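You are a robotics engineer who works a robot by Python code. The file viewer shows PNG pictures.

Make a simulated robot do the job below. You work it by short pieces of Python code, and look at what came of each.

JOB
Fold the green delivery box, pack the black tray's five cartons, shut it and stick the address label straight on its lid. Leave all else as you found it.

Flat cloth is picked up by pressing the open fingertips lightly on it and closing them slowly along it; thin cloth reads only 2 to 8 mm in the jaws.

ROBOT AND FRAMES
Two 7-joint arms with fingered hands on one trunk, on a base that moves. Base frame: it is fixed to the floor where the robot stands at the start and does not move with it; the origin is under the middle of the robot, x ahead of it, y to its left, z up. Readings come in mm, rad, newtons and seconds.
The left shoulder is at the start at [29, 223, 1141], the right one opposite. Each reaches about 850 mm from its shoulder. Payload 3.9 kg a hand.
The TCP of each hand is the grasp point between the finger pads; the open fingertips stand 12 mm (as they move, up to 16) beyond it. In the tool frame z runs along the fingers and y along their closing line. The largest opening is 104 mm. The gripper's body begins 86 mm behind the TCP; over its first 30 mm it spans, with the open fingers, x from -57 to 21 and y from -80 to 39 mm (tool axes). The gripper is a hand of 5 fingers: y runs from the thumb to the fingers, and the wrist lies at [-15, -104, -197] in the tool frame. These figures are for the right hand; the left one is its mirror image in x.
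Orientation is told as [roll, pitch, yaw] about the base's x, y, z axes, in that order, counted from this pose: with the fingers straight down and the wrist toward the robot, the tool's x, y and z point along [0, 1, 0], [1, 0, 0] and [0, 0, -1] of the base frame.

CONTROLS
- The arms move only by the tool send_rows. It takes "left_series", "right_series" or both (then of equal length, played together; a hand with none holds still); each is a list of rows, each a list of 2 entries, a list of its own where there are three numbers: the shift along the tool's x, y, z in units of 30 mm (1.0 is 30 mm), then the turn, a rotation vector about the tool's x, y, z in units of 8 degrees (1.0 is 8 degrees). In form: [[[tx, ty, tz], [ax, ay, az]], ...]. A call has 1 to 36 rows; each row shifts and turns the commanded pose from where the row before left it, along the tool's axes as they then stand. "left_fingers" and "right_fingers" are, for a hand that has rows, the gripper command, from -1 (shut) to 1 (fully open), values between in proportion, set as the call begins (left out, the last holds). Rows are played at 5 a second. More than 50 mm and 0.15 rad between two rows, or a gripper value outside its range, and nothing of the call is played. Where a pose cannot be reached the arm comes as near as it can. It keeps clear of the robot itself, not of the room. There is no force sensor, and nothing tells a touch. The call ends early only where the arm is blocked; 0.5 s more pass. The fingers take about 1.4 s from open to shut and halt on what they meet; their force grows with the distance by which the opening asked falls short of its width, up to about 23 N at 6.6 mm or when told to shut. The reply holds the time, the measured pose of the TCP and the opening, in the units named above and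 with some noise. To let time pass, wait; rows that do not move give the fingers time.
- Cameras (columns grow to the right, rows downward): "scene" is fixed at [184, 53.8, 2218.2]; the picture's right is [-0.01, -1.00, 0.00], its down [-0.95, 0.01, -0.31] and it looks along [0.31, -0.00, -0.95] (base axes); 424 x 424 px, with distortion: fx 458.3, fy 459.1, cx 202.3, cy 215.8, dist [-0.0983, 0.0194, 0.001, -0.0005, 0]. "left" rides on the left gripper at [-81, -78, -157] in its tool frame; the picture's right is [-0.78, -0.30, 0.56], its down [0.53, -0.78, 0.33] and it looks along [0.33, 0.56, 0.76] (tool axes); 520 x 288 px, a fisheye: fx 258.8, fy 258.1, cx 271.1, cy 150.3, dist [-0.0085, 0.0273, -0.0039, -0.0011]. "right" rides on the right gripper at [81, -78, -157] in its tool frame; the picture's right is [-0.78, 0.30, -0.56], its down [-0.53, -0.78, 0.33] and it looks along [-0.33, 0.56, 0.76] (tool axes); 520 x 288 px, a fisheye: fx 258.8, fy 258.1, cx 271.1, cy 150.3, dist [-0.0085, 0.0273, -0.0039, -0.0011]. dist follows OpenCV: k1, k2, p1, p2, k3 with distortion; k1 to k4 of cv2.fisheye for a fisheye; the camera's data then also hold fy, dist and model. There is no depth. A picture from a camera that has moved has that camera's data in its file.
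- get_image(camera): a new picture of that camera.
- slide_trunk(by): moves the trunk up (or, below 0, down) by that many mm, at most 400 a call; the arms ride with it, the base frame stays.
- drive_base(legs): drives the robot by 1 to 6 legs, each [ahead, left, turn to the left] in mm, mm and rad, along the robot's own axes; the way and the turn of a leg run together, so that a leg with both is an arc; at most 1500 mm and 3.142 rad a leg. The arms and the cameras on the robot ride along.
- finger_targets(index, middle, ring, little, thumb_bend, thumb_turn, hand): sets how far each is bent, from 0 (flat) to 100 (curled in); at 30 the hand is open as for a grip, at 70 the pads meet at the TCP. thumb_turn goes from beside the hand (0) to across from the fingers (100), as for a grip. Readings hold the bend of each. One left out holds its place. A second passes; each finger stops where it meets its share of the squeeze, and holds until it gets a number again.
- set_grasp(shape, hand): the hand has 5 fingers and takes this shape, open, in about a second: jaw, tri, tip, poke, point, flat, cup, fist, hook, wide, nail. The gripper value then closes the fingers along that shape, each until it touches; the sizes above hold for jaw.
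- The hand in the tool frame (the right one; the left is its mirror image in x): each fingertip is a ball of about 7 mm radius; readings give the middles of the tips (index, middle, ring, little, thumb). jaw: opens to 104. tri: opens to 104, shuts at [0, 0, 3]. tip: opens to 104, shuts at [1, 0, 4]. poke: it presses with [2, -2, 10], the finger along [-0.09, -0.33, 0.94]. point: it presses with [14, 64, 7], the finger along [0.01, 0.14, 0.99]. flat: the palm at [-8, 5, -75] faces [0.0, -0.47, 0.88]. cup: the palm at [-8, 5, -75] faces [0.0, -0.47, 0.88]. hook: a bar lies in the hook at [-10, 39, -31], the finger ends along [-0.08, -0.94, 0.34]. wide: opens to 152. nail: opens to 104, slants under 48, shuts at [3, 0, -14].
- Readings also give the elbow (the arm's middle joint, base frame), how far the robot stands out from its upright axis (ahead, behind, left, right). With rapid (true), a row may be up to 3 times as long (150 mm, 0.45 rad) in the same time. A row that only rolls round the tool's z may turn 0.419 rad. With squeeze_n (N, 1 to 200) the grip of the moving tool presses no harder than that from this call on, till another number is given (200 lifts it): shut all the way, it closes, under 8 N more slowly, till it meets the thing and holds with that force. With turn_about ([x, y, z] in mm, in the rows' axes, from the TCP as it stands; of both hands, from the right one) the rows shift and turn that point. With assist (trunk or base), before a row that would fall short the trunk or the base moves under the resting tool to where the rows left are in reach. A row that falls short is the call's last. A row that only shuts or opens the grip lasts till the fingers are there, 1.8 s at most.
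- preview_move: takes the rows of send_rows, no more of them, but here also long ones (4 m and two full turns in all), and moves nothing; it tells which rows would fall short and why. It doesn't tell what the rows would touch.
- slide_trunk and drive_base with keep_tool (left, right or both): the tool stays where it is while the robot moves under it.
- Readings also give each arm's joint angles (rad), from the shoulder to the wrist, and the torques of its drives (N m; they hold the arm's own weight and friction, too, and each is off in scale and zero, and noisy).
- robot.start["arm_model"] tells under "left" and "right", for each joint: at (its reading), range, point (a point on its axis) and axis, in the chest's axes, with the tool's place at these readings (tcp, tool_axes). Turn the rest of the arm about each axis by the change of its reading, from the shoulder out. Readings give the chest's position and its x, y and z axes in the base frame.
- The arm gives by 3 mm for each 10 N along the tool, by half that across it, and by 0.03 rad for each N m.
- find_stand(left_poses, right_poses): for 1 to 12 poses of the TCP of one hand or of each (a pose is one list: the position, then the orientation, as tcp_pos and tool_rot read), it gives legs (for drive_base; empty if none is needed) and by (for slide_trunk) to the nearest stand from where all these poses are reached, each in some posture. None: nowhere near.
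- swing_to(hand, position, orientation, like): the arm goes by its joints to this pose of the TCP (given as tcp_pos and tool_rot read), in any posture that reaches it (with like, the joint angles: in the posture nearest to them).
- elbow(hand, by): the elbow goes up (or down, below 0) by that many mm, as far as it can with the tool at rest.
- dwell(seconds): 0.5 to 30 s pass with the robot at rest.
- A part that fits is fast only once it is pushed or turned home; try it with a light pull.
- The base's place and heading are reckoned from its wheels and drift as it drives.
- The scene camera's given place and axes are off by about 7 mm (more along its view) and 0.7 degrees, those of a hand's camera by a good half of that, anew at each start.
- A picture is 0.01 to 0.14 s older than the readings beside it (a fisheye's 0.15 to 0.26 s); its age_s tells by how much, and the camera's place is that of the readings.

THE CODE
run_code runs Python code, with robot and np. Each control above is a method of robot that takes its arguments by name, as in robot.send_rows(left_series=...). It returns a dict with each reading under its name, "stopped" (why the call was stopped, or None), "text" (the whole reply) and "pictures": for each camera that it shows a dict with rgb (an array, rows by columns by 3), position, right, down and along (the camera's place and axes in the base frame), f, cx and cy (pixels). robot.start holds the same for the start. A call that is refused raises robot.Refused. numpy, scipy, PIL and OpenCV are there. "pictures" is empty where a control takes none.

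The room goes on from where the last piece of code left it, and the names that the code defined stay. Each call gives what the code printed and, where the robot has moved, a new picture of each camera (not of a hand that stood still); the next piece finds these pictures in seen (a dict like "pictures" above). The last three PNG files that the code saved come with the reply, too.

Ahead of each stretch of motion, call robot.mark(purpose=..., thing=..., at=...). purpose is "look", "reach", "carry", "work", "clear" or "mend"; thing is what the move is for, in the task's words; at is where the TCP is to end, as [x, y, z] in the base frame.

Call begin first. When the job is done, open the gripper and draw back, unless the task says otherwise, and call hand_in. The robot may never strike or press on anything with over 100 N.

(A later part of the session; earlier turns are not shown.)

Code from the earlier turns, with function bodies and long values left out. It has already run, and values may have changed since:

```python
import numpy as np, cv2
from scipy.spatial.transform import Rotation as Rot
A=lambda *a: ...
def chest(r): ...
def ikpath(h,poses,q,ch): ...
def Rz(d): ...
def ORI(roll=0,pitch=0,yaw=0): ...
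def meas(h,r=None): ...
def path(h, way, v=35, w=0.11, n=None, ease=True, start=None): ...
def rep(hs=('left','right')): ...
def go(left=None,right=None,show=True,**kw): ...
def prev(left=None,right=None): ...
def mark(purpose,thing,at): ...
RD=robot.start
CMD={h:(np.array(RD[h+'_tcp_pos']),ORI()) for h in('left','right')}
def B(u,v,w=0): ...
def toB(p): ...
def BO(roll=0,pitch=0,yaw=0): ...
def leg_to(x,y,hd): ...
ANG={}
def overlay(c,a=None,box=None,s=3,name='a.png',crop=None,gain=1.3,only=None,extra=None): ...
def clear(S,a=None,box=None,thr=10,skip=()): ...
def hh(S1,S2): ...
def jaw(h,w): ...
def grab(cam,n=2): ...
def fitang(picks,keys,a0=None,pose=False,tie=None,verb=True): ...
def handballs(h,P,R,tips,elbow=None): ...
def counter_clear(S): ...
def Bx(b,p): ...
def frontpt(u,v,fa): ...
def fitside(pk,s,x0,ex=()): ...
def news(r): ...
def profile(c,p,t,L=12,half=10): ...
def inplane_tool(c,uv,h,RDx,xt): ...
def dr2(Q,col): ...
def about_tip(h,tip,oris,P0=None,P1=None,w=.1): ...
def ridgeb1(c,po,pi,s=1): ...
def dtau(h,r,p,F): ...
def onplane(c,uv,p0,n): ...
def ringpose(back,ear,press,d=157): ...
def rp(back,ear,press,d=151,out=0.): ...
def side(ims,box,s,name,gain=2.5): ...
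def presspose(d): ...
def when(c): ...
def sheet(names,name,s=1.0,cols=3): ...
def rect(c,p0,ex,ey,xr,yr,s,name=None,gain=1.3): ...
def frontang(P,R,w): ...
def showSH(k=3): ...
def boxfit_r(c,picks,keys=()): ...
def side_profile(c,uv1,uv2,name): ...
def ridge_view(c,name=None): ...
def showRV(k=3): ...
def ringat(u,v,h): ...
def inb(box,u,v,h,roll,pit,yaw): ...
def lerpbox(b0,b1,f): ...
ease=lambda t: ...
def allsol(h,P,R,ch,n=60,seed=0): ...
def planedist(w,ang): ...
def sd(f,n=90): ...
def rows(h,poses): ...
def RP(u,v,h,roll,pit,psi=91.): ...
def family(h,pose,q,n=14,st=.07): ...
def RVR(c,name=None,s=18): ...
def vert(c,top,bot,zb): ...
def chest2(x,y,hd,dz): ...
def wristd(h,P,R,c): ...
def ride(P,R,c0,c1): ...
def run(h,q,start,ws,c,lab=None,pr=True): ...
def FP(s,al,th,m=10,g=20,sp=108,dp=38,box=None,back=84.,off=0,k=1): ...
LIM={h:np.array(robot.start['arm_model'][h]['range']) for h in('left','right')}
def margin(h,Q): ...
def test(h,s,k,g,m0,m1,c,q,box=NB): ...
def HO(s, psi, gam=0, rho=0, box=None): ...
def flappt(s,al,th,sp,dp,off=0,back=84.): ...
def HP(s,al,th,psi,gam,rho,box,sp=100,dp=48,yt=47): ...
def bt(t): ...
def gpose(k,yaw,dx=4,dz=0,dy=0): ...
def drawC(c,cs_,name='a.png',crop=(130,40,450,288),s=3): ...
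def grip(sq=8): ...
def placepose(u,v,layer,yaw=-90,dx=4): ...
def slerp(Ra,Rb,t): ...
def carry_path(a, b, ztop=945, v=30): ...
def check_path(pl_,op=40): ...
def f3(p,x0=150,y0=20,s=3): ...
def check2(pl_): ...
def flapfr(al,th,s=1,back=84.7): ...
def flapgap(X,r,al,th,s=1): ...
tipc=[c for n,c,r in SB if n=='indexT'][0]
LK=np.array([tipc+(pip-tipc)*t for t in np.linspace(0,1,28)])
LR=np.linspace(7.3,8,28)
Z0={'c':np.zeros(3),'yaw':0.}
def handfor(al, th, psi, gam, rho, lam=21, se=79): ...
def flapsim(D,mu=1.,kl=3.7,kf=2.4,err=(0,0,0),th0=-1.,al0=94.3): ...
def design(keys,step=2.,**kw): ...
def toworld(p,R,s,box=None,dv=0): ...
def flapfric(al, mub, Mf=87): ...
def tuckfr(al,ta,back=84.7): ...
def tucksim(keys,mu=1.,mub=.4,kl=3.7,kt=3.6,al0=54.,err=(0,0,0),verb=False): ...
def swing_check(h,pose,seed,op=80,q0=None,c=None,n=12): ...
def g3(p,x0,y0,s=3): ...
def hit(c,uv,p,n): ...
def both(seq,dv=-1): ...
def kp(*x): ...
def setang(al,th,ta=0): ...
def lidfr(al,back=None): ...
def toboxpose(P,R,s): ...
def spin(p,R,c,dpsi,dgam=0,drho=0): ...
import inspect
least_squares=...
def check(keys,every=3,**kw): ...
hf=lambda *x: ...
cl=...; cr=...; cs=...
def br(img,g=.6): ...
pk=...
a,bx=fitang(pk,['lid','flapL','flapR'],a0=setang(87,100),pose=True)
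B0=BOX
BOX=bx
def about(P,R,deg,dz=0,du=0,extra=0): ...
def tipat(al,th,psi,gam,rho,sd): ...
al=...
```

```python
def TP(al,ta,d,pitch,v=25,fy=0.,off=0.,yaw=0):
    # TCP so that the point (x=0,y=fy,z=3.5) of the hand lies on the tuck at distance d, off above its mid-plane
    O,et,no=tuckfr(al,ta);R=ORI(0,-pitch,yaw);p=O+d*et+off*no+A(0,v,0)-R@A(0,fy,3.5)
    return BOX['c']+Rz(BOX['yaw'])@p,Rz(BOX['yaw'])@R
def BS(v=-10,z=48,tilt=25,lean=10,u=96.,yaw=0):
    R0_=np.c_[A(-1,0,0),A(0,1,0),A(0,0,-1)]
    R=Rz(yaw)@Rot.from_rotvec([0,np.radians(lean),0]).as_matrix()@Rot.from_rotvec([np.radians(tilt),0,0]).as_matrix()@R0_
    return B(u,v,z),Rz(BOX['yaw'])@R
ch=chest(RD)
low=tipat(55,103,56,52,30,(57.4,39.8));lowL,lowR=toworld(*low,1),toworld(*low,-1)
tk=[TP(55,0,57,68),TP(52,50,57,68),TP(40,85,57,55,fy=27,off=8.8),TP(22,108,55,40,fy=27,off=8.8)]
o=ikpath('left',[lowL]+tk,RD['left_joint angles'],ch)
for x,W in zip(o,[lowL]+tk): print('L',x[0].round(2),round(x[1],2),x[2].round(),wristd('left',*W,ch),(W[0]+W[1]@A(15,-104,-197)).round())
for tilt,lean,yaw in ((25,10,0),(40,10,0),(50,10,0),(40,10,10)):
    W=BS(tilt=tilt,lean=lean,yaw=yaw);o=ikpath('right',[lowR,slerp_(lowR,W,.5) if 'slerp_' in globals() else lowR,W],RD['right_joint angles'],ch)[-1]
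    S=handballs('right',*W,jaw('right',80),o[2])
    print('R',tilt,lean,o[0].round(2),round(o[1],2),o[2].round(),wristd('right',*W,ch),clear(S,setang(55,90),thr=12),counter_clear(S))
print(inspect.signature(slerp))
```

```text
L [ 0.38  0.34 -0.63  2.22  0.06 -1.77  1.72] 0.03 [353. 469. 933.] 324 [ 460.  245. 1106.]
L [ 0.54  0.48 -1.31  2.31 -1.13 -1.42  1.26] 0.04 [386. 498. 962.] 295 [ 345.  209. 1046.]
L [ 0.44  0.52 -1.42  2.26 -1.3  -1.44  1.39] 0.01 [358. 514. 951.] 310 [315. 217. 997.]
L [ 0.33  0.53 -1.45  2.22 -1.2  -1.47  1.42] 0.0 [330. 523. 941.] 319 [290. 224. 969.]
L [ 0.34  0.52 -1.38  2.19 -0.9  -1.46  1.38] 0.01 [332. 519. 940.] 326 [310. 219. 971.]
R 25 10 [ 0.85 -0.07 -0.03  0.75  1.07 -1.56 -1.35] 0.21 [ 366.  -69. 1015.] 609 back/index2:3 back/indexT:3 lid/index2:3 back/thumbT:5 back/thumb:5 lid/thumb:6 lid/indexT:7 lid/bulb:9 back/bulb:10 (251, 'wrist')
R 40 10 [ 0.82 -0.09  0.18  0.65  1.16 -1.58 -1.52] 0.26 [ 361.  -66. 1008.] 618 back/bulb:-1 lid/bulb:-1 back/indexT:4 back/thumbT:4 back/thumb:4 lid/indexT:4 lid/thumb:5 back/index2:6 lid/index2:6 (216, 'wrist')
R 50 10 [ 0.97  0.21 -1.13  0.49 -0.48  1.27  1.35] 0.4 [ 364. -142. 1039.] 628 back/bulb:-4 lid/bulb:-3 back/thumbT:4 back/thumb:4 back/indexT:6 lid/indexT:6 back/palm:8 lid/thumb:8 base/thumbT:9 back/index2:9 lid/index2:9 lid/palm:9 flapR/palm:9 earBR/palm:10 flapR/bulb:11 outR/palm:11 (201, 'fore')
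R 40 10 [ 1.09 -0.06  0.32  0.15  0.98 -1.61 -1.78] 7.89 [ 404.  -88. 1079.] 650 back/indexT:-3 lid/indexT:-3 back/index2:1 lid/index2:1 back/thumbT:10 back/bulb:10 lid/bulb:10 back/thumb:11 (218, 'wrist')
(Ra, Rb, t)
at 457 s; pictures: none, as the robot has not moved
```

```python
ks=[(al,103.5,56,np.interp(al,[52,88.8],[55,20]),np.interp(al,[52,88.8],[31,26])) for al in (82,75,68,61,56,52)]
seq=[tipat(*k,(57.4,39.8)) for k in ks]
wl=[toworld(p,R,1,dv=.3) for p,R in seq];wr=[toworld(p,R,-1,dv=-.6) for p,R in seq]
L=path('left',wl,v=6,w=.06);Rr=path('right',wr,n=len(L));print(len(L))
p_=prev(L,Rr)
if 'every row is in reach' in p_['text']:
    mark('work','lid of the green delivery box',wl[-1][0])
    r=go(left=L,right=Rr)
    cs=grab('scene',2);cl=grab('left',2);cr=grab('right',2)
    a=setang(53,101)
    overlay(cs,a,BOX,s=4,name='a.png',crop=(60,130,280,330));overlay(cl,a,BOX,s=2,name='b.png');overlay(cr,a,BOX,s=2,name='c.png')
```

```text
13
13 rows: every row is in reach
left fingertips at the last pose, as now bent (base frame): [[627.0, 199.0, 919.0], [618.0, 211.0, 910.0], [609.0, 225.0, 905.0], [600.0, 243.0, 911.0], [545.0, 155.0, 937.0]]
right fingertips at the last pose, as now bent (base frame): [[574.0, -1.0, 919.0], [560.0, -6.0, 911.0], [546.0, -13.0, 906.0], [529.0, -24.0, 911.0], [525.0, 79.0, 937.0]]
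t 460.4 stopped None
left tcp [584.  182.3 931.2] rpy [-30.5  12.6  31.8] err [-0.4 -0.6  0.5] [-0.4  0.1  0.1] w 79.9 elbow [356.1, 462.1, 930.2]
   q [0.394, 0.323, -0.6, 2.206, 0.101, -1.815, 1.689] tau [10.89, -0.67, 2.41, 4.8, -0.35, 0.55, -0.06] bend [39.0, 39.0, 39.0, 39.0, 39.0, 98.0]
   tips [[-6.3, 46.9, 4.0], [10.7, 46.8, 3.9], [27.2, 48.5, 0.4], [42.1, 48.1, -14.9], [0.2, -47.7, 3.4]]
right tcp [546.8  36.2 931.4] rpy [ 30.4  12.1 -61.7] err [ 1.3 -0.6  0.7] [-0.1 -0.2 -0.1] w 80.1 elbow [230.3, -95.7, 915.3]
   q [0.353, 0.127, -0.635, 2.169, -0.148, -1.894, 1.667] tau [9.66, -1.11, 2.23, 4.54, -0.55, 0.57, 0.06] bend [39.0, 39.0, 40.0, 39.0, 40.0, 99.0]
   tips [[5.9, 45.9, 3.7], [-11.1, 46.7, 3.7], [-27.1, 46.8, -0.1], [-42.2, 47.6, -16.0], [0.4, -48.4, 3.6]]
at 460 s; pictures: scene, right, left, a.png, b.png, c.png
```

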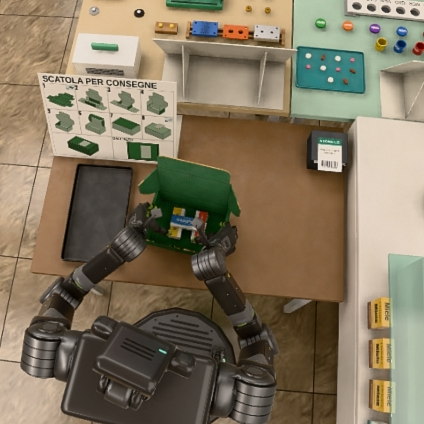

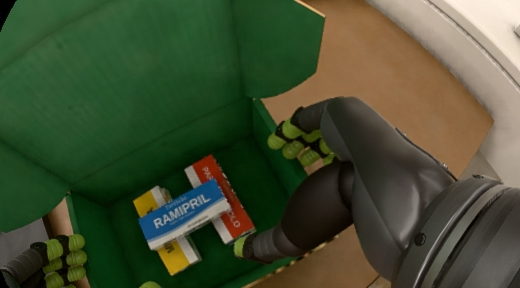

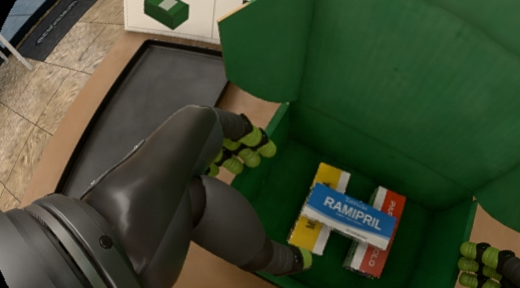

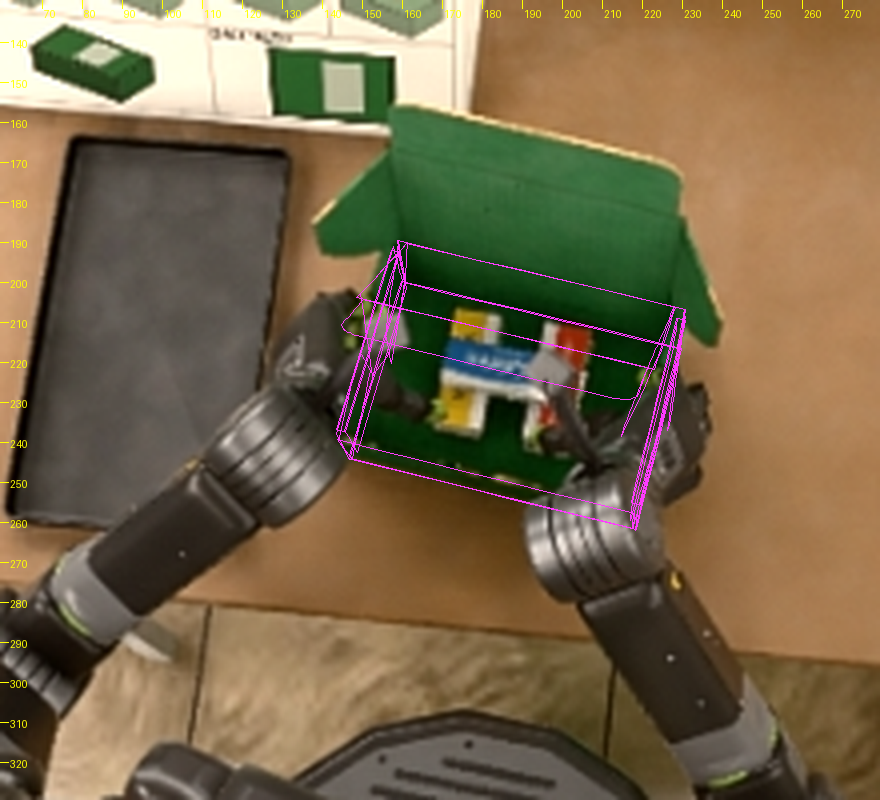

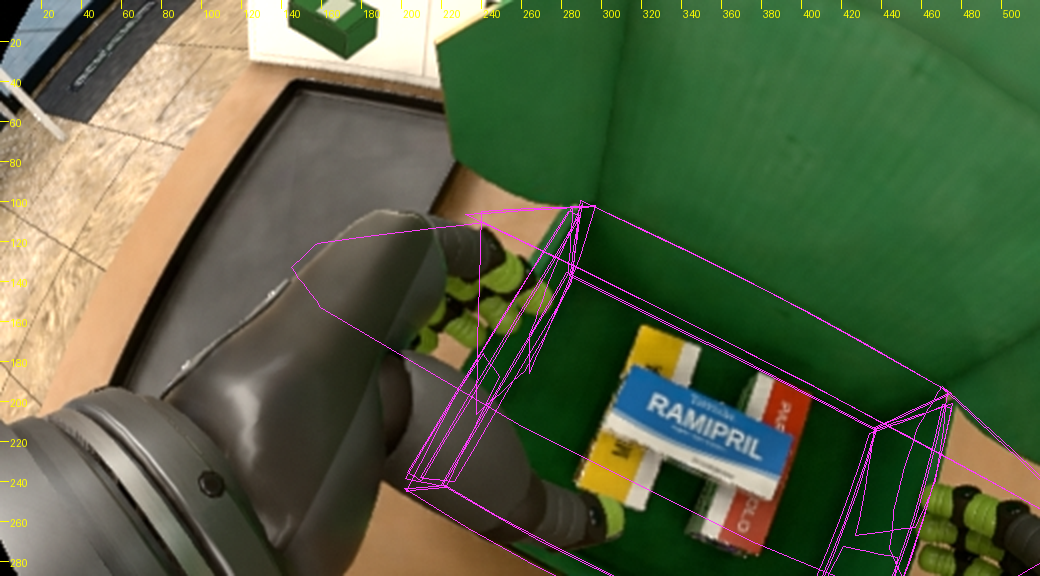

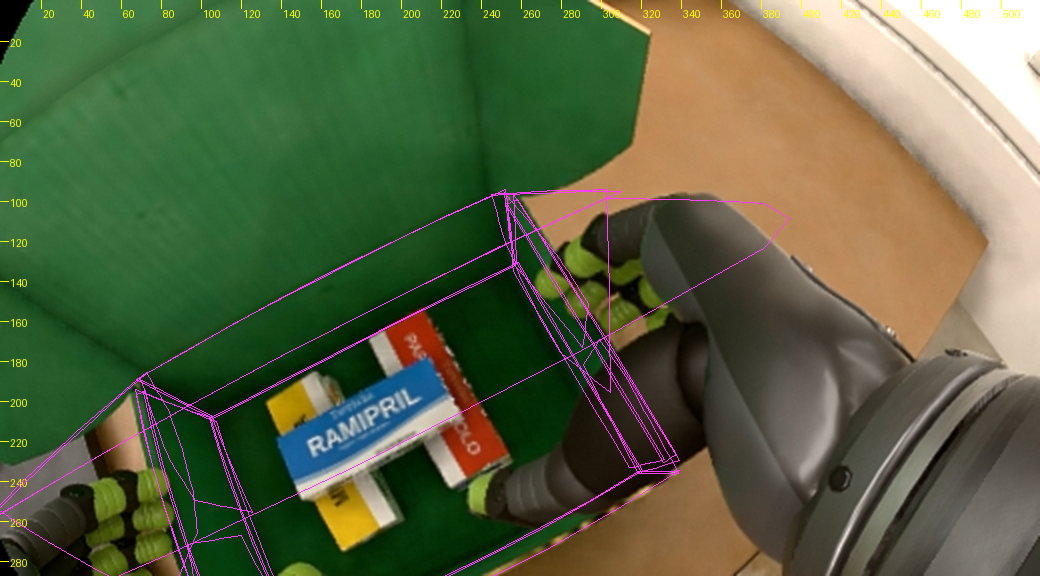

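```python
rep()
cs=grab('scene',3);cl=grab('left',3);cr=grab('right',3)
a=setang(94,50)
overlay(cs,a,BOX,s=4,name='a.png',crop=(60,130,280,330));overlay(cl,a,BOX,s=2,name='b.png');overlay(cr,a,BOX,s=2,name='c.png')
```

```text
t 460.4 stopped None
left tcp [584.  182.3 931.2] rpy [-30.5  12.6  31.8] err [-0.4 -0.6  0.5] [-0.4  0.1  0.1] w 79.9 elbow [356.1, 462.1, 930.2]
   q [0.394, 0.323, -0.6, 2.206, 0.101, -1.815, 1.689] tau [10.89, -0.67, 2.41, 4.8, -0.35, 0.55, -0.06] bend [39.0, 39.0, 39.0, 39.0, 39.0, 98.0]
   tips [[-6.3, 46.9, 4.0], [10.7, 46.8, 3.9], [27.2, 48.5, 0.4], [42.1, 48.1, -14.9], [0.2, -47.7, 3.4]]
right tcp [546.8  36.2 931.4] rpy [ 30.4  12.1 -61.7] err [ 1.3 -0.6  0.7] [-0.1 -0.2 -0.1] w 80.1 elbow [230.3, -95.7, 915.3]
   q [0.353, 0.127, -0.635, 2.169, -0.148, -1.894, 1.667] tau [9.66, -1.11, 2.23, 4.54, -0.55, 0.57, 0.06] bend [39.0, 39.0, 40.0, 39.0, 40.0, 99.0]
   tips [[5.9, 45.9, 3.7], [-11.1, 46.7, 3.7], [-27.1, 46.8, -0.1], [-42.2, 47.6, -16.0], [0.4, -48.4, 3.6]]
at 460 s; pictures: a.png, b.png, c.png
```

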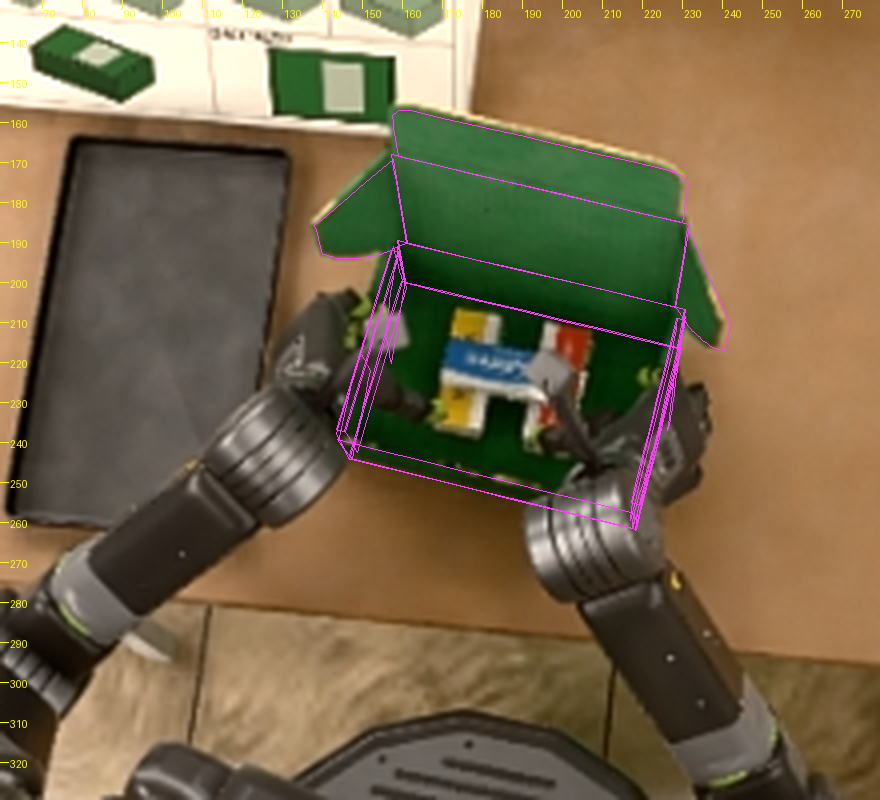

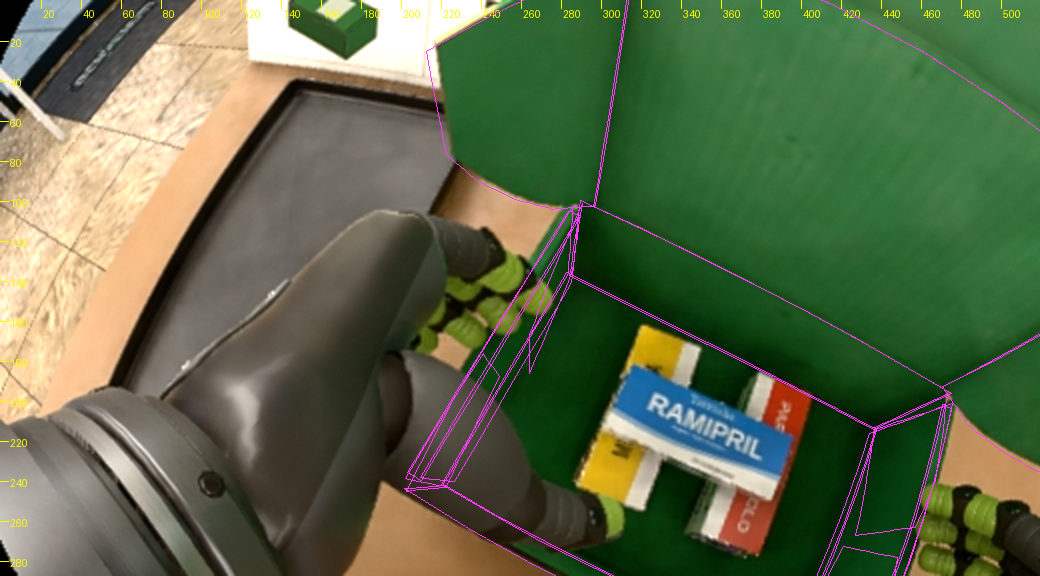

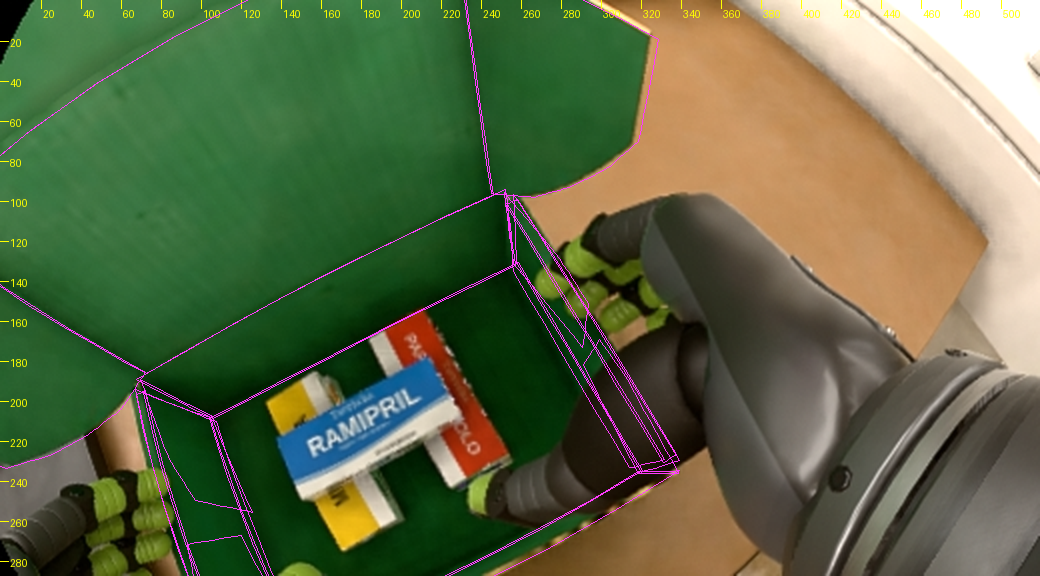

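```python
pk=[(cl,(218,21),'flapL',271,175),(cr,(325,17),'flapR',271,-175),(cl,(297,102),'lid',155.5,105.5),(cl,(471,193),'lid',155.5,-105.5),(cr,(246,96),'lid',155.5,-105.5),(cr,(72,187),'lid',155.5,105.5),(cs,(137.7,184.5),'flapL',271,175),(cs,(239.3,209),'flapR',271,-175)]
a,bx=fitang(pk,['lid','flapL','flapR'],a0=setang(95,52),pose=True);print(bx)
def gripE(al,th,st=95,dt=48,roll=36,psi=13,beta=22,op=55,doff=None,out=0.):
    O,es,ed,no=flapfr(al,th);H,es,ni=lidfr(al);V=A(0,1,0)
    T=O+st*es+dt*ed+8.0*no+out*V
    if doff is not None: T=T+(doff-(T-H)@ni)*ni
    r,p,b=np.radians([roll,psi,beta]);y0=es*np.sin(r)-ni*np.cos(r)
    y=y0*np.cos(p)-V*np.sin(p);z=-V*np.cos(p)-y0*np.sin(p);x=np.cross(y,z)
    z=z*np.cos(b)+x*np.sin(b);R=np.c_[np.cross(y,z),y,z]
    return T-R@jaw('left',op)[4],R
def lidco(X,al):
    H,es,ni=lidfr(al);return np.c_[(X-H)@es,(X-H)@ni,X[:,1]].round(1)
for beta in (10,22,35):
    p,R=gripE(95,102,beta=beta);print(beta,lidco(p+jaw('left',55)@R.T,95).tolist())
    for h,s in (('left',1),('right',-1)):
        W=[toworld(*gripE(*k,beta=beta,**kw),s) for k,kw in (((95,52),dict(out=15)),((95,102),{}),((65,102),{}),((42,102),{}))]
        W0=[(CMD[h][0]*(1-t)+W[0][0]*t,slerp(CMD[h][1],W[0][1],t)) for t in np.linspace(.1,.9,9)]
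        o=ikpath(h,W0+W,RD[h+'_joint angles'],ch)[-4:]
        for x,w_,al,th in zip(o,W,(95,95,65,42),(52,102,102,102)):
            S=handballs(h,*w_,jaw(h,55),x[2]);print('  ',h,x[0].round(2),round(x[1],1),x[2].round(),wristd(h,*w_,ch),clear(S,setang(al,th),thr=8),counter_clear(S) if s<0 else '')
```

```text
{'lid': -0.4, 'flapL': 50.1, 'flapR': 52.3} [-0.1 -0.2 -0. ] res [-0.5 -0.1 -0.9  0.3  1.   1.3 -1.  -0.1 -1.   1.3  1.4 -1.3  1.2  0.2
  2.2  0.6]
{'c': array([584.2668409 , 103.96761531, 822.3       ]), 'yaw': np.float64(-14.935207540154675)}
10 [[139.5, -2.8, 87.1], [126.2, -13.2, 89.5], [115.0, -24.3, 95.9], [107.3, -34.2, 113.7], [95.0, 48.6, 104.8]]
   left [ 0.58  0.41 -0.1   1.17  2.02 -1.24 -0.46] 0.0 [408. 487. 975.] 555  
   left [ 0.5   0.36 -0.14  1.34  1.96 -1.12 -0.39] 0.0 [388. 476. 956.] 526 lid/indexT:-5 lid/index2:-3 tuck/index2:-2 tuck/indexT:-1 flapL/thumbT:0 lid/middleT:5 flapL/index2:5 flapL/thumb:8 
   left [ 0.33  0.26  0.02  1.42  2.08 -1.3  -0.99] 0.0 [339. 457. 924.] 512 lid/indexT:-5 lid/index2:-2 tuck/index2:-2 tuck/indexT:-1 flapL/thumbT:0 lid/middleT:5 flapL/index2:5 flapL/thumb:8 
   left [ 0.28  0.2   0.09  1.33  2.14 -1.53 -1.47] 0.0 [323. 441. 914.] 528 lid/indexT:-5 lid/index2:-2 tuck/index2:-2 tuck/indexT:0 flapL/thumbT:0 flapL/index2:5 lid/middleT:6 flapL/thumb:8 
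   right [ 0.45  0.42 -0.13  1.38  2.   -1.04 -0.4 ] 0.0 [ 225. -197.  957.] 518  (101, 'wrist')
   right [ 0.41  0.37 -0.19  1.5   1.92 -0.93 -0.34] 0.0 [ 221. -178.  944.] 495 lid/indexT:-5 lid/index2:-3 tuck/index2:-2 tuck/indexT:-1 flapR/thumbT:0 lid/middleT:5 flapR/index2:5 flapR/thumb:8 (126, 'fore')
   right [ 0.23  0.23 -0.02  1.56  2.04 -1.13 -0.99] 0.0 [ 182. -130.  913.] 482 lid/indexT:-5 lid/index2:-2 tuck/index2:-2 tuck/indexT:-1 flapR/thumbT:0 lid/middleT:5 flapR/index2:5 flapR/thumb:8 (144, 'wrist')
   right [ 0.18  0.16  0.04  1.47  2.12 -1.37 -1.5 ] 0.0 [ 172. -104.  904.] 499 lid/indexT:-5 lid/index2:-2 tuck/index2:-2 tuck/indexT:0 flapR/thumbT:0 flapR/index2:5 lid/middleT:6 flapR/thumb:8 (144, 'wrist')
22 [[138.9, -2.9, 86.0], [126.7, -13.4, 91.7], [117.4, -24.1, 101.2], [113.2, -32.0, 121.0], [95.0, 48.6, 104.8]]
   left [ 0.53  0.51 -0.18  1.37  1.92 -1.05 -0.4 ] 0.0 [395. 520. 978.] 520  
   left [ 0.47  0.48 -0.24  1.53  1.84 -0.93 -0.3 ] 0.0 [382. 511. 964.] 491 lid/indexT:-5 lid/index2:-4 tuck/index2:-4 tuck/indexT:0 flapL/thumbT:0 lid/middleT:5 flapL/index2:6 flapL/thumb:7 tuck/index1:8 
   left [ 0.22  0.31  0.    1.62  2.   -1.07 -1.  ] 0.0 [308. 478. 917.] 470 lid/indexT:-5 lid/index2:-3 tuck/index2:-3 tuck/indexT:0 flapL/thumbT:0 lid/middleT:6 flapL/index2:6 flapL/thumb:7 tuck/index1:8 
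   left [ 0.15  0.19  0.11  1.51  2.13 -1.34 -1.56] 0.0 [281. 447. 902.] 493 lid/indexT:-5 lid/index2:-3 tuck/index2:-3 tuck/indexT:0 flapL/thumbT:0 lid/middleT:6 flapL/index2:6 flapL/thumb:7 
   right [ 0.43  0.55 -0.23  1.56  1.87 -0.84 -0.3 ] 0.0 [ 204. -227.  969.] 483  (81, 'fore')
   right [ 0.41  0.5  -0.31  1.67  1.74 -0.73 -0.18] 0.0 [ 206. -214.  960.] 460 lid/indexT:-5 lid/index2:-4 tuck/index2:-4 tuck/indexT:0 flapR/thumbT:0 lid/middleT:5 flapR/index2:6 flapR/thumb:7 tuck/index1:8 (91, 'fore')
   right [ 0.13  0.28 -0.06  1.75  1.94 -0.89 -0.99] 0.0 [ 148. -138.  909.] 440 lid/indexT:-5 lid/index2:-3 tuck/index2:-3 tuck/indexT:0 flapR/thumbT:0 lid/middleT:6 flapR/index2:6 flapR/thumb:7 tuck/index1:8 (157, 'fore')
   right [ 0.05  0.14  0.06  1.63  2.09 -1.18 -1.6 ] 0.0 [134. -89. 896.] 466 lid/indexT:-5 lid/index2:-3 tuck/index2:-3 tuck/indexT:0 flapR/thumbT:0 lid/middleT:6 flapR/index2:6 flapR/thumb:7 (158, 'wrist')
35 [[138.0, -3.2, 84.9], [127.8, -13.3, 94.0], [120.9, -23.0, 106.2], [120.7, -28.3, 127.3], [95.0, 48.6, 104.8]]
   left [ 0.51  0.65 -0.3   1.57  1.77 -0.83 -0.27] 0.0 [387. 558. 995.] 482  
   left [ 0.49  0.62 -0.38  1.71  1.61 -0.73 -0.11] 0.0 [382. 550. 986.] 452 lid/index2:-5 lid/indexT:-5 tuck/index2:-5 flapL/thumbT:0 tuck/index1:1 tuck/indexT:1 lid/middleT:5 flapL/thumb:7 lid/middle2:8 flapL/index2:8 
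   left [ 0.11  0.36 -0.03  1.82  1.87 -0.81 -1.  ] 0.0 [279. 499. 914.] 426 lid/indexT:-5 lid/index2:-4 tuck/index2:-4 flapL/thumbT:0 tuck/index1:1 tuck/indexT:1 lid/middleT:6 flapL/thumb:7 flapL/index2:8 
   left [ 0.02  0.14  0.13  1.67  2.1  -1.14 -1.67] 0.0 [237. 442. 894.] 459 lid/index2:-4 lid/indexT:-4 tuck/index2:-4 flapL/thumbT:0 tuck/index1:1 tuck/indexT:1 lid/middleT:6 flapL/thumb:7 flapL/index2:8 
   right [ 0.46  0.72 -0.41  1.74  1.63 -0.61 -0.06] 0.0 [ 188. -269. 1001.] 445  (57, 'fore')
   right [ 0.46  0.64 -0.46  1.83  1.35 -0.59  0.17] 0.0 [ 200. -249.  985.] 423 lid/index2:-5 lid/indexT:-5 tuck/index2:-5 flapR/thumbT:0 tuck/index1:1 tuck/indexT:1 lid/middleT:5 flapR/thumb:7 lid/middle2:8 flapR/index2:8 (67, 'fore')
   right [ 0.49  0.94 -0.97  1.93  0.86  0.29  0.35] 0.1 [ 158. -309. 1042.] 398 lid/indexT:-5 lid/index2:-4 tuck/index2:-4 flapR/thumbT:0 tuck/index1:1 tuck/indexT:1 lid/middleT:6 flapR/thumb:7 flapR/index2:8 (15, 'fore')
   right [ 0.38  0.87 -1.03  1.77  0.6   0.72  0.15] 0.0 [ 148. -291. 1015.] 434 lid/index2:-4 lid/indexT:-4 tuck/index2:-4 flapR/thumbT:0 tuck/index1:1 tuck/indexT:1 lid/middleT:6 flapR/thumb:7 flapR/index2:8 (31, 'fore')
at 460 s; pictures: none, as the robot has not moved
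```

```python
BOX=bx;ANG.update(lid=-.2,flapL=51,flapR=52,tuck=0)
gE=lambda al,th,**k: gripE(al,th,**dict(dict(st=88,dt=48,roll=32,psi=13,beta=18,op=60),**k))
for th in (52,70,85,102): 
    p,R=gE(95,th);print(th,p.round(1),lidco(p+jaw('left',60)@R.T,95).tolist())
pE,RE=gE(95,52,out=10)
p0,Rb0=toboxpose(*CMD['left'],1);print(p0.round(1),np.degrees(Rot.from_matrix(RE@Rb0.T).magnitude()))
seq=[(A(-28,100,140),slerp(Rb0,RE,.2)),(A(-15,155,168),slerp(Rb0,RE,.58)),(A(30,186,178),slerp(Rb0,RE,.9)),(A(72,174,180),RE),(pE,RE)]
stroke=[gE(95,62),gE(95,76,doff=42),gE(95,90,doff=45.5),gE(94.5,102)]
def chk(h,Pth,angs,op,every=2,thr=14,q0=None):
    o=ikpath(h,Pth,RD[h+'_joint angles'] if q0 is None else q0,chest(RD));SS=[]
    for i,(x,W) in enumerate(zip(o,Pth)):
        S=handballs(h,*W,jaw(h,op(i) if callable(op) else op),x[2]);SS.append(S)
        if i%every==0 or i==len(Pth)-1: print(h[0],i,toB(W[0]).round(),x[0].round(2),round(x[1],1),x[2].round(),clear(S,angs(i) if callable(angs) else angs,thr=thr),counter_clear(S) if h=='right' else '')
    return SS,o
wl,wr=both(seq,dv=0)
L1=path('left',wl,v=28,w=.13);R1=path('right',wr,n=len(L1));print(len(L1))
_=chk('left',L1,ANG,lambda i:80 if i<3 else 60,1);_=chk('right',R1,ANG,lambda i:80 if i<3 else 60,2)
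```

```text
52 [ 91.3 136.6 186.4] [[131.0, -25.7, 123.3], [117.7, -35.2, 127.8], [106.9, -45.5, 136.3], [100.9, -53.5, 155.9], [88.0, 32.9, 142.9]]
70 [ 81.9 124.6 187.3] [[131.0, -16.2, 111.3], [117.7, -25.8, 115.9], [106.9, -36.0, 124.4], [100.9, -44.0, 144.0], [88.0, 42.4, 130.9]]
85 [ 77.2 112.9 187.7] [[131.0, -11.5, 99.5], [117.7, -21.0, 104.1], [106.9, -31.2, 112.6], [100.9, -39.2, 132.2], [88.0, 47.1, 119.2]]
102 [ 75.7  98.5 187.8] [[131.0, -10.0, 85.2], [117.7, -19.5, 89.8], [106.9, -29.8, 98.3], [100.9, -37.7, 117.9], [88.0, 48.6, 104.8]]
[-20.2  76.3 108.4] 81.86275537294428
16
l 0 [-23.  83. 118.] [ 0.37  0.37 -0.57  2.25  0.15 -1.75  1.65] 0.0 [352. 479. 935.] outL/ringT:12 ridgeL/ringT:12 outL/middleT:14 ridgeL/middleT:14 
l 1 [-25.  89. 128.] [ 0.34  0.42 -0.52  2.29  0.21 -1.67  1.61] 0.0 [346. 497. 937.]  
l 2 [-27.  97. 137.] [ 0.3   0.48 -0.46  2.32  0.29 -1.56  1.56] 0.0 [337. 519. 941.]  
l 3 [-29. 106. 144.] [ 0.25  0.55 -0.4   2.34  0.38 -1.43  1.5 ] 0.0 [325. 542. 947.]  
l 4 [-29. 117. 151.] [ 0.19  0.62 -0.32  2.33  0.5  -1.26  1.42] 0.0 [311. 568. 956.]  
l 5 [-26. 130. 158.] [ 0.13  0.7  -0.24  2.29  0.65 -1.08  1.31] 0.0 [300. 593. 969.]  
l 6 [-22. 143. 163.] [ 0.09  0.78 -0.19  2.23  0.84 -0.89  1.14] 0.0 [293. 615. 985.] flapL/index2:13 
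l 7 [-15. 155. 168.] [ 0.08  0.84 -0.17  2.14  1.09 -0.72  0.9 ] 0.0 [292. 630. 999.] flapL/indexT:9 flapL/index2:11 flapL/middleT:12 
l 8 [ -7. 164. 171.] [ 0.09  0.82 -0.13  2.02  1.4  -0.69  0.54] 0.0 [294. 624. 995.] flapL/indexT:6 flapL/index2:11 flapL/middleT:12 
l 9 [  4. 174. 174.] [ 0.13  0.73 -0.08  1.88  1.65 -0.79  0.2 ] 0.0 [302. 603. 978.] flapL/indexT:9 
l 10 [ 18. 182. 177.] [ 0.21  0.66 -0.05  1.73  1.8  -0.92 -0.03] 0.0 [318. 581. 968.]  
l 11 [ 32. 186. 178.] [ 0.29  0.61 -0.05  1.59  1.89 -1.03 -0.18] 0.0 [339. 562. 965.]  
l 12 [ 54. 183. 179.] [ 0.41  0.55 -0.07  1.43  1.94 -1.12 -0.31] 0.0 [367. 538. 967.]  
l 13 [ 72. 174. 180.] [ 0.49  0.5  -0.1   1.33  1.95 -1.16 -0.37] 0.0 [386. 521. 971.]  
l 14 [ 83. 162. 183.] [ 0.52  0.48 -0.12  1.3   1.93 -1.15 -0.37] 0.0 [394. 512. 973.] flapL/thumbT:14 
l 15 [ 91. 147. 186.] [ 0.55  0.46 -0.15  1.3   1.9  -1.12 -0.35] 0.0 [401. 502. 973.] flapL/thumbT:7 flapL/thumb:13 
r 0 [-23. -81. 118.] [ 0.33  0.17 -0.6   2.23 -0.09 -1.84  1.63] 0.0 [ 216. -105.  916.] outR/ringT:11 ridgeR/ringT:11 outR/middleT:13 ridgeR/middleT:13 inR/middleT:14 (197, 'fore')
r 2 [-28. -95. 136.] [ 0.27  0.27 -0.53  2.33  0.03 -1.7   1.57] 0.0 [ 191. -134.  916.]  (166, 'fore')
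r 4 [ -25. -113.  149.] [ 0.19  0.41 -0.4   2.38  0.22 -1.46  1.47] 0.0 [ 156. -171.  923.]  (125, 'fore')
r 6 [ -20. -137.  161.] [ 0.09  0.57 -0.25  2.34  0.5  -1.11  1.31] 0.0 [ 115. -214.  944.] flapR/index2:10 flapR/middle2:11 flapR/middleT:12 flapR/indexT:13 (79, 'fore')
r 8 [ -13. -161.  170.] [ 0.02  0.77 -0.18  2.22  0.89 -0.71  1.02] 0.0 [  86. -260.  981.] flapR/indexT:9 flapR/index2:13 flapR/middleT:14 (45, 'fore')
r 10 [   8. -182.  175.] [ 0.06  0.79 -0.14  2.    1.52 -0.6   0.36] 0.0 [  93. -268.  988.]  (44, 'fore')
r 12 [  33. -185.  178.] [ 0.18  0.64 -0.09  1.77  1.82 -0.82 -0.09] 0.0 [ 134. -238.  962.]  (62, 'fore')
r 14 [  80. -168.  181.] [ 0.39  0.51 -0.14  1.51  1.9  -0.96 -0.29] 0.0 [ 199. -217.  960.]  (88, 'fore')
r 15 [  91. -147.  186.] [ 0.44  0.48 -0.18  1.49  1.86 -0.93 -0.26] 0.0 [ 215. -210.  961.] flapR/thumbT:8 (96, 'fore')
at 460 s; pictures: none, as the robot has not moved
```

```python
seq=[(A(-32,100,139),slerp(Rb0,RE,.2)),(A(-26,160,167),slerp(Rb0,RE,.58)),(A(24,193,178),slerp(Rb0,RE,.9)),(A(70,177,181),RE),(pE,RE)]
wl,wr=both(seq,dv=0)
L1=path('left',wl,v=28,w=.13);R1=path('right',wr,n=len(L1));print(len(L1))
_=chk('left',L1,ANG,lambda i:80 if i<3 else 60,3,thr=14);_=chk('right',R1,ANG,lambda i:80 if i<3 else 60,3)
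p_=prev(L1,R1)
if 'every row is in reach' in p_['text']:
    mark('mend','lid flaps of the green delivery box',wl[-1][0])
    r=go(left=L1,right=R1,left_fingers=2*60/104-1,right_fingers=2*60/152-1)
    cs=grab('scene',2);cl=grab('left',2);cr=grab('right',2)
    overlay(cs,ANG,BOX,s=4,name='a.png',crop=(70,120,310,320));overlay(cl,ANG,BOX,s=2,name='b.png');overlay(cr,ANG,BOX,s=2,name='c.png')
```

```text
16
l 0 [-25.  82. 118.] [ 0.37  0.37 -0.57  2.25  0.15 -1.75  1.65] 0.0 [351. 480. 934.] outL/ringT:12 ridgeL/ringT:12 outL/middleT:14 ridgeL/middleT:14 
l 3 [-33. 107. 144.] [ 0.23  0.56 -0.39  2.35  0.38 -1.41  1.5 ] 0.0 [320. 547. 947.]  
l 6 [-30. 150. 163.] [ 0.04  0.82 -0.16  2.24  0.88 -0.84  1.12] 0.0 [284. 627. 993.]  
l 9 [ -1. 182. 174.] [ 0.11  0.73 -0.04  1.86  1.72 -0.82  0.12] 0.0 [297. 604. 977.]  
l 12 [ 55. 186. 180.] [ 0.42  0.55 -0.07  1.41  1.96 -1.14 -0.33] 0.0 [370. 538. 968.]  
l 15 [ 91. 147. 186.] [ 0.55  0.46 -0.15  1.3   1.91 -1.12 -0.35] 0.0 [401. 503. 974.] flapL/thumbT:7 flapL/thumb:13 
r 0 [-24. -81. 118.] [ 0.33  0.17 -0.6   2.23 -0.09 -1.84  1.63] 0.0 [ 215. -105.  915.] outR/ringT:11 ridgeR/ringT:11 outR/middleT:13 ridgeR/middleT:13 inR/middleT:14 (197, 'fore')
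r 3 [ -32. -104.  142.] [ 0.22  0.34 -0.47  2.38  0.11 -1.59  1.53] 0.0 [ 170. -153.  918.]  (145, 'fore')
r 6 [ -30. -141.  161.] [ 0.05  0.6  -0.23  2.37  0.51 -1.08  1.32] 0.0 [ 101. -220.  948.]  (72, 'fore')
r 9 [ -12. -181.  172.] [-0.01  0.89 -0.18  2.13  1.27 -0.51  0.69] 0.1 [  73. -286. 1011.]  (28, 'fore')
r 12 [  32. -191.  179.] [ 0.18  0.64 -0.08  1.75  1.87 -0.84 -0.13] 0.0 [ 133. -240.  963.]  (61, 'fore')
r 15 [  91. -147.  186.] [ 0.44  0.49 -0.19  1.49  1.87 -0.92 -0.26] 0.0 [ 215. -212.  962.] flapR/thumbT:8 (95, 'fore')
16 rows: every row is in reach
left fingertips at the last pose, as now bent (base frame): [[743.0, 196.0, 1032.0], [752.0, 199.0, 1018.0], [763.0, 205.0, 1006.0], [776.0, 220.0, 1000.0], [672.0, 240.0, 985.0]]
right fingertips at the last pose, as now bent (base frame): [[674.0, -56.0, 1032.0], [682.0, -63.0, 1018.0], [688.0, -73.0, 1007.0], [692.0, -93.0, 1001.0], [592.0, -59.0, 985.0]]
t 464.9 stopped None
left tcp [ 710.1  219.3 1007.1] rpy [-65.8 -26.6 -29.3] err [-0.2 -2.7 -1.6] [-0.5 -0.2  0. ] w 59.7 elbow [399.5, 518.3, 986.4]
   q [0.555, 0.529, -0.258, 1.302, 2.032, -1.045, -0.396] tau [14.02, 5.32, 4.23, 5.46, 0.97, 0.43, 0.01] bend [47.0, 47.0, 47.0, 47.0, 47.0, 99.0]
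   tips [[-6.0, 36.7, 4.2], [11.2, 37.6, 4.0], [27.9, 38.6, 0.2], [42.3, 40.2, -12.3], [-0.4, -38.1, 2.5]]
right tcp [ 634.9  -62.4 1008.5] rpy [ 65.8 -26.5  -0.6] err [ 0.1 -1.2 -0.2] [ 0.3 -0.2 -0.1] w 59.7 elbow [207.0, -246.1, 984.3]
   q [0.475, 0.613, -0.365, 1.499, 2.059, -0.787, -0.337] tau [12.32, 7.15, 5.76, 4.83, 0.77, 0.26, 0.01] bend [47.0, 47.0, 47.0, 47.0, 47.0, 100.0]
   tips [[6.2, 37.2, 3.4], [-10.8, 36.9, 3.6], [-26.7, 38.1, 0.3], [-41.9, 41.0, -11.8], [-0.3, -38.4, 2.8]]
at 465 s; pictures: scene, right, left, a.png, b.png, c.png
```

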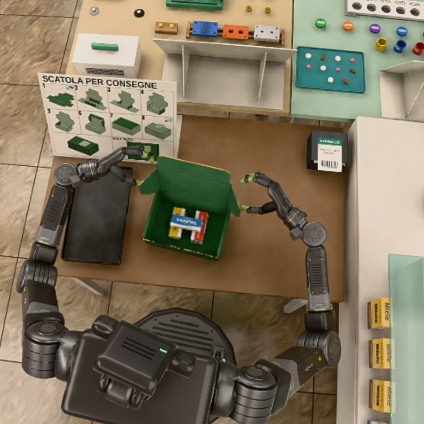

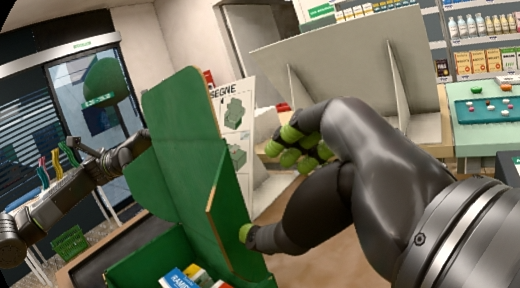

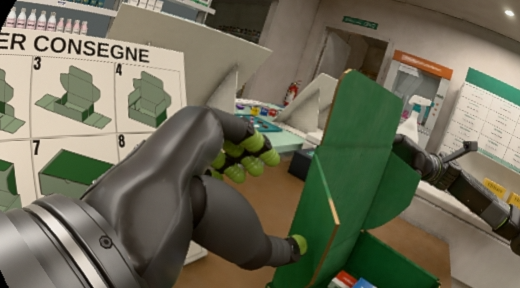

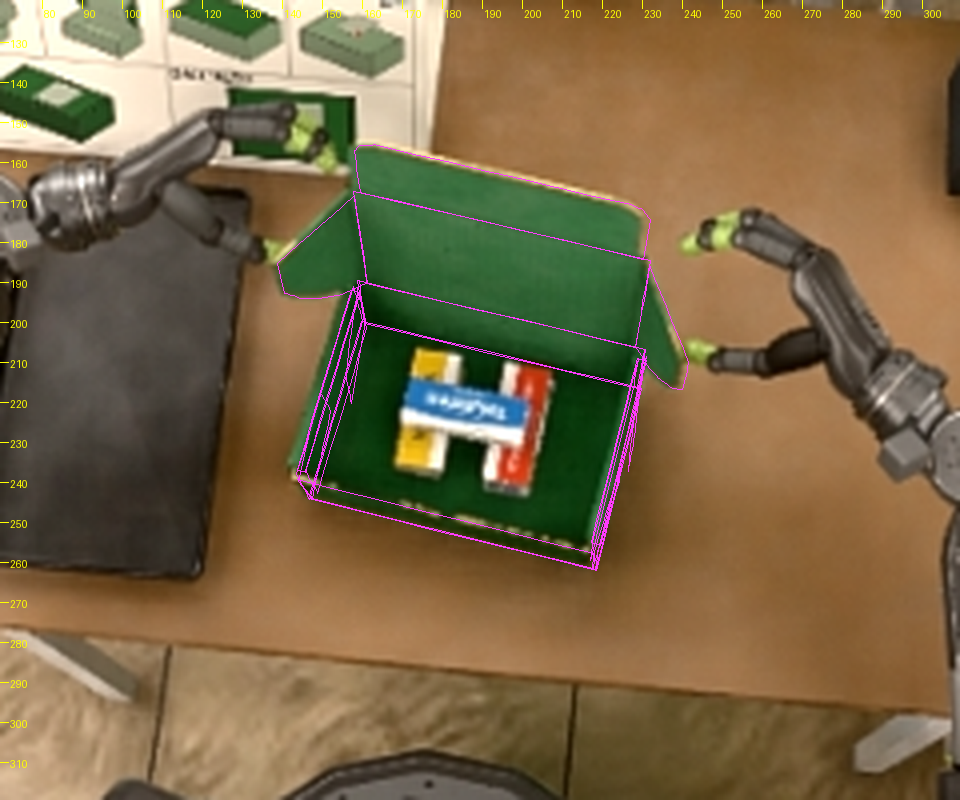

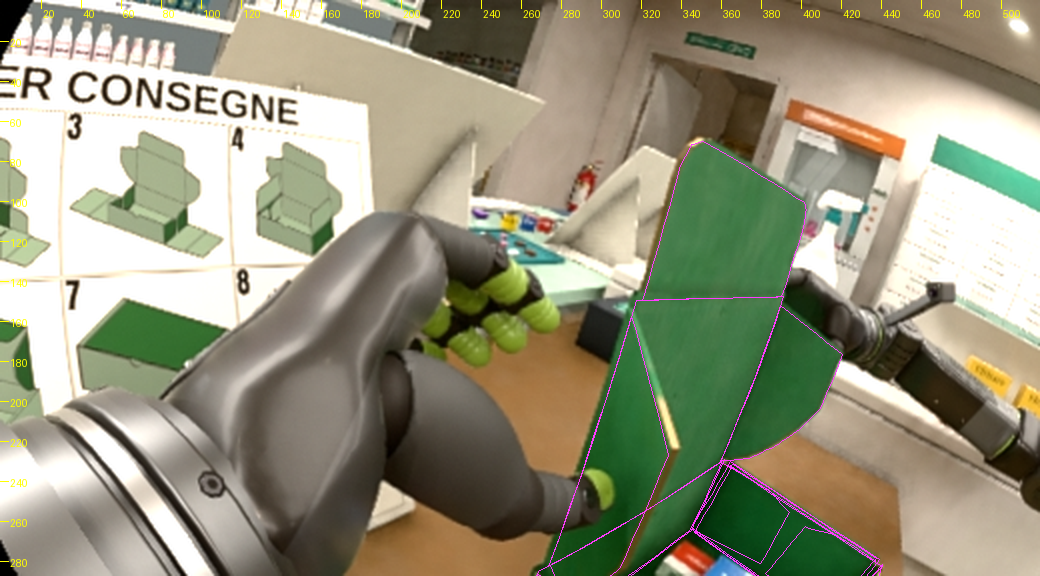

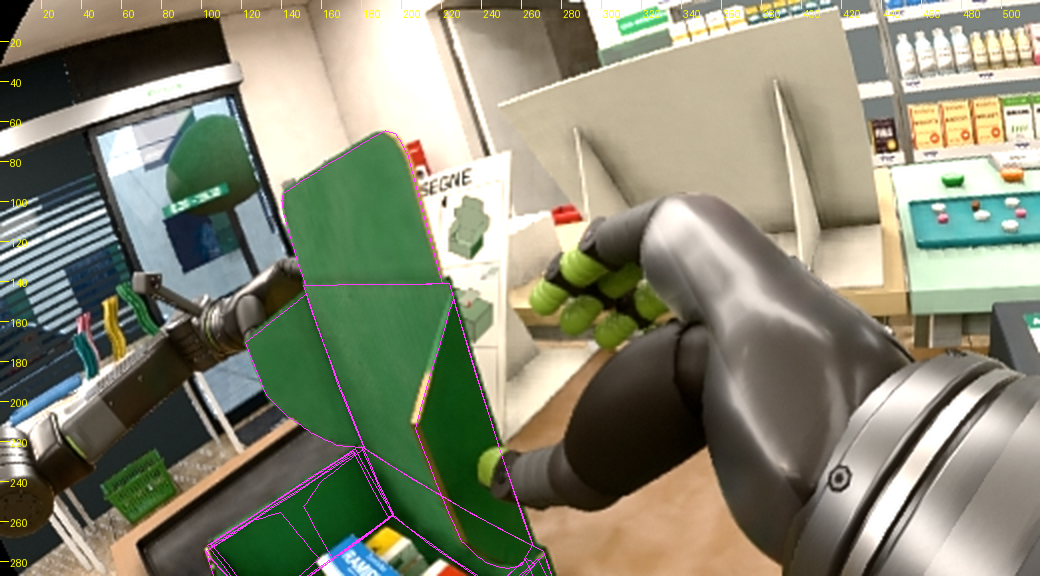

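```python
seq=[gE(95,56),gE(95,66),gE(95,78,doff=42.5),gE(95,91,doff=45.5),gE(94,101),gE(88,102),gE(80,102)]
wl=[toworld(p,R,1,dv=1.) for p,R in seq];wr=[toworld(p,R,-1,dv=-.3) for p,R in seq]
L=path('left',wl,v=9,w=.07);Rr=path('right',wr,n=len(L));print(len(L))
p_=prev(L,Rr)
if 'every row is in reach' in p_['text']:
    mark('work','lid flaps of the green delivery box',wl[-1][0])
    r=go(left=L,right=Rr)
    cs=grab('scene',2);cl=grab('left',2);cr=grab('right',2);a=setang(81,102)
    overlay(cs,a,BOX,s=4,name='a.png',crop=(70,120,310,320));overlay(cl,a,BOX,s=2,name='b.png');overlay(cr,a,BOX,s=2,name='c.png')
```

```text
11
11 rows: every row is in reach
left fingertips at the last pose, as now bent (base frame): [[675.0, 168.0, 1030.0], [688.0, 170.0, 1019.0], [702.0, 175.0, 1010.0], [716.0, 187.0, 1006.0], [632.0, 200.0, 977.0]]
right fingertips at the last pose, as now bent (base frame): [[631.0, 3.0, 1030.0], [641.0, -4.0, 1019.0], [650.0, -15.0, 1010.0], [656.0, -33.0, 1006.0], [577.0, -2.0, 977.0]]
t 467.6 stopped None
left tcp [ 658.1  187.5 1004.1] rpy [-61.1 -40.7 -31.8] err [ 2.2 -0.4 -0.3] [-0.4  0.2  0. ] w 60.0 elbow [356.2, 510.0, 949.7]
   q [0.374, 0.457, -0.195, 1.518, 2.044, -0.96, -0.635] tau [12.53, 3.31, 2.63, 5.74, 0.86, -0.01, -0.02] bend [47.0, 47.0, 47.0, 47.0, 48.0, 99.0]
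   tips [[-6.0, 36.7, 4.2], [11.2, 37.6, 4.0], [27.9, 38.6, 0.2], [42.3, 40.2, -12.3], [-1.3, -38.2, 3.0]]
right tcp [ 605.    -5.1 1003.7] rpy [ 60.5 -40.9   2.6] err [ 0.1 -1.9 -0.7] [-0.  -0.2  0.2] w 60.8 elbow [180.2, -211.5, 949.5]
   q [0.314, 0.511, -0.309, 1.672, 2.039, -0.707, -0.616] tau [10.95, 4.9, 4.07, 5.05, 0.61, -0.02, 0.05] bend [46.0, 47.0, 47.0, 47.0, 47.0, 99.0]
   tips [[5.9, 37.6, 5.0], [-10.8, 36.9, 3.6], [-26.7, 38.1, 0.3], [-41.9, 41.0, -11.8], [0.8, -37.5, 2.2]]
at 468 s; pictures: scene, right, left, a.png, b.png, c.png
```

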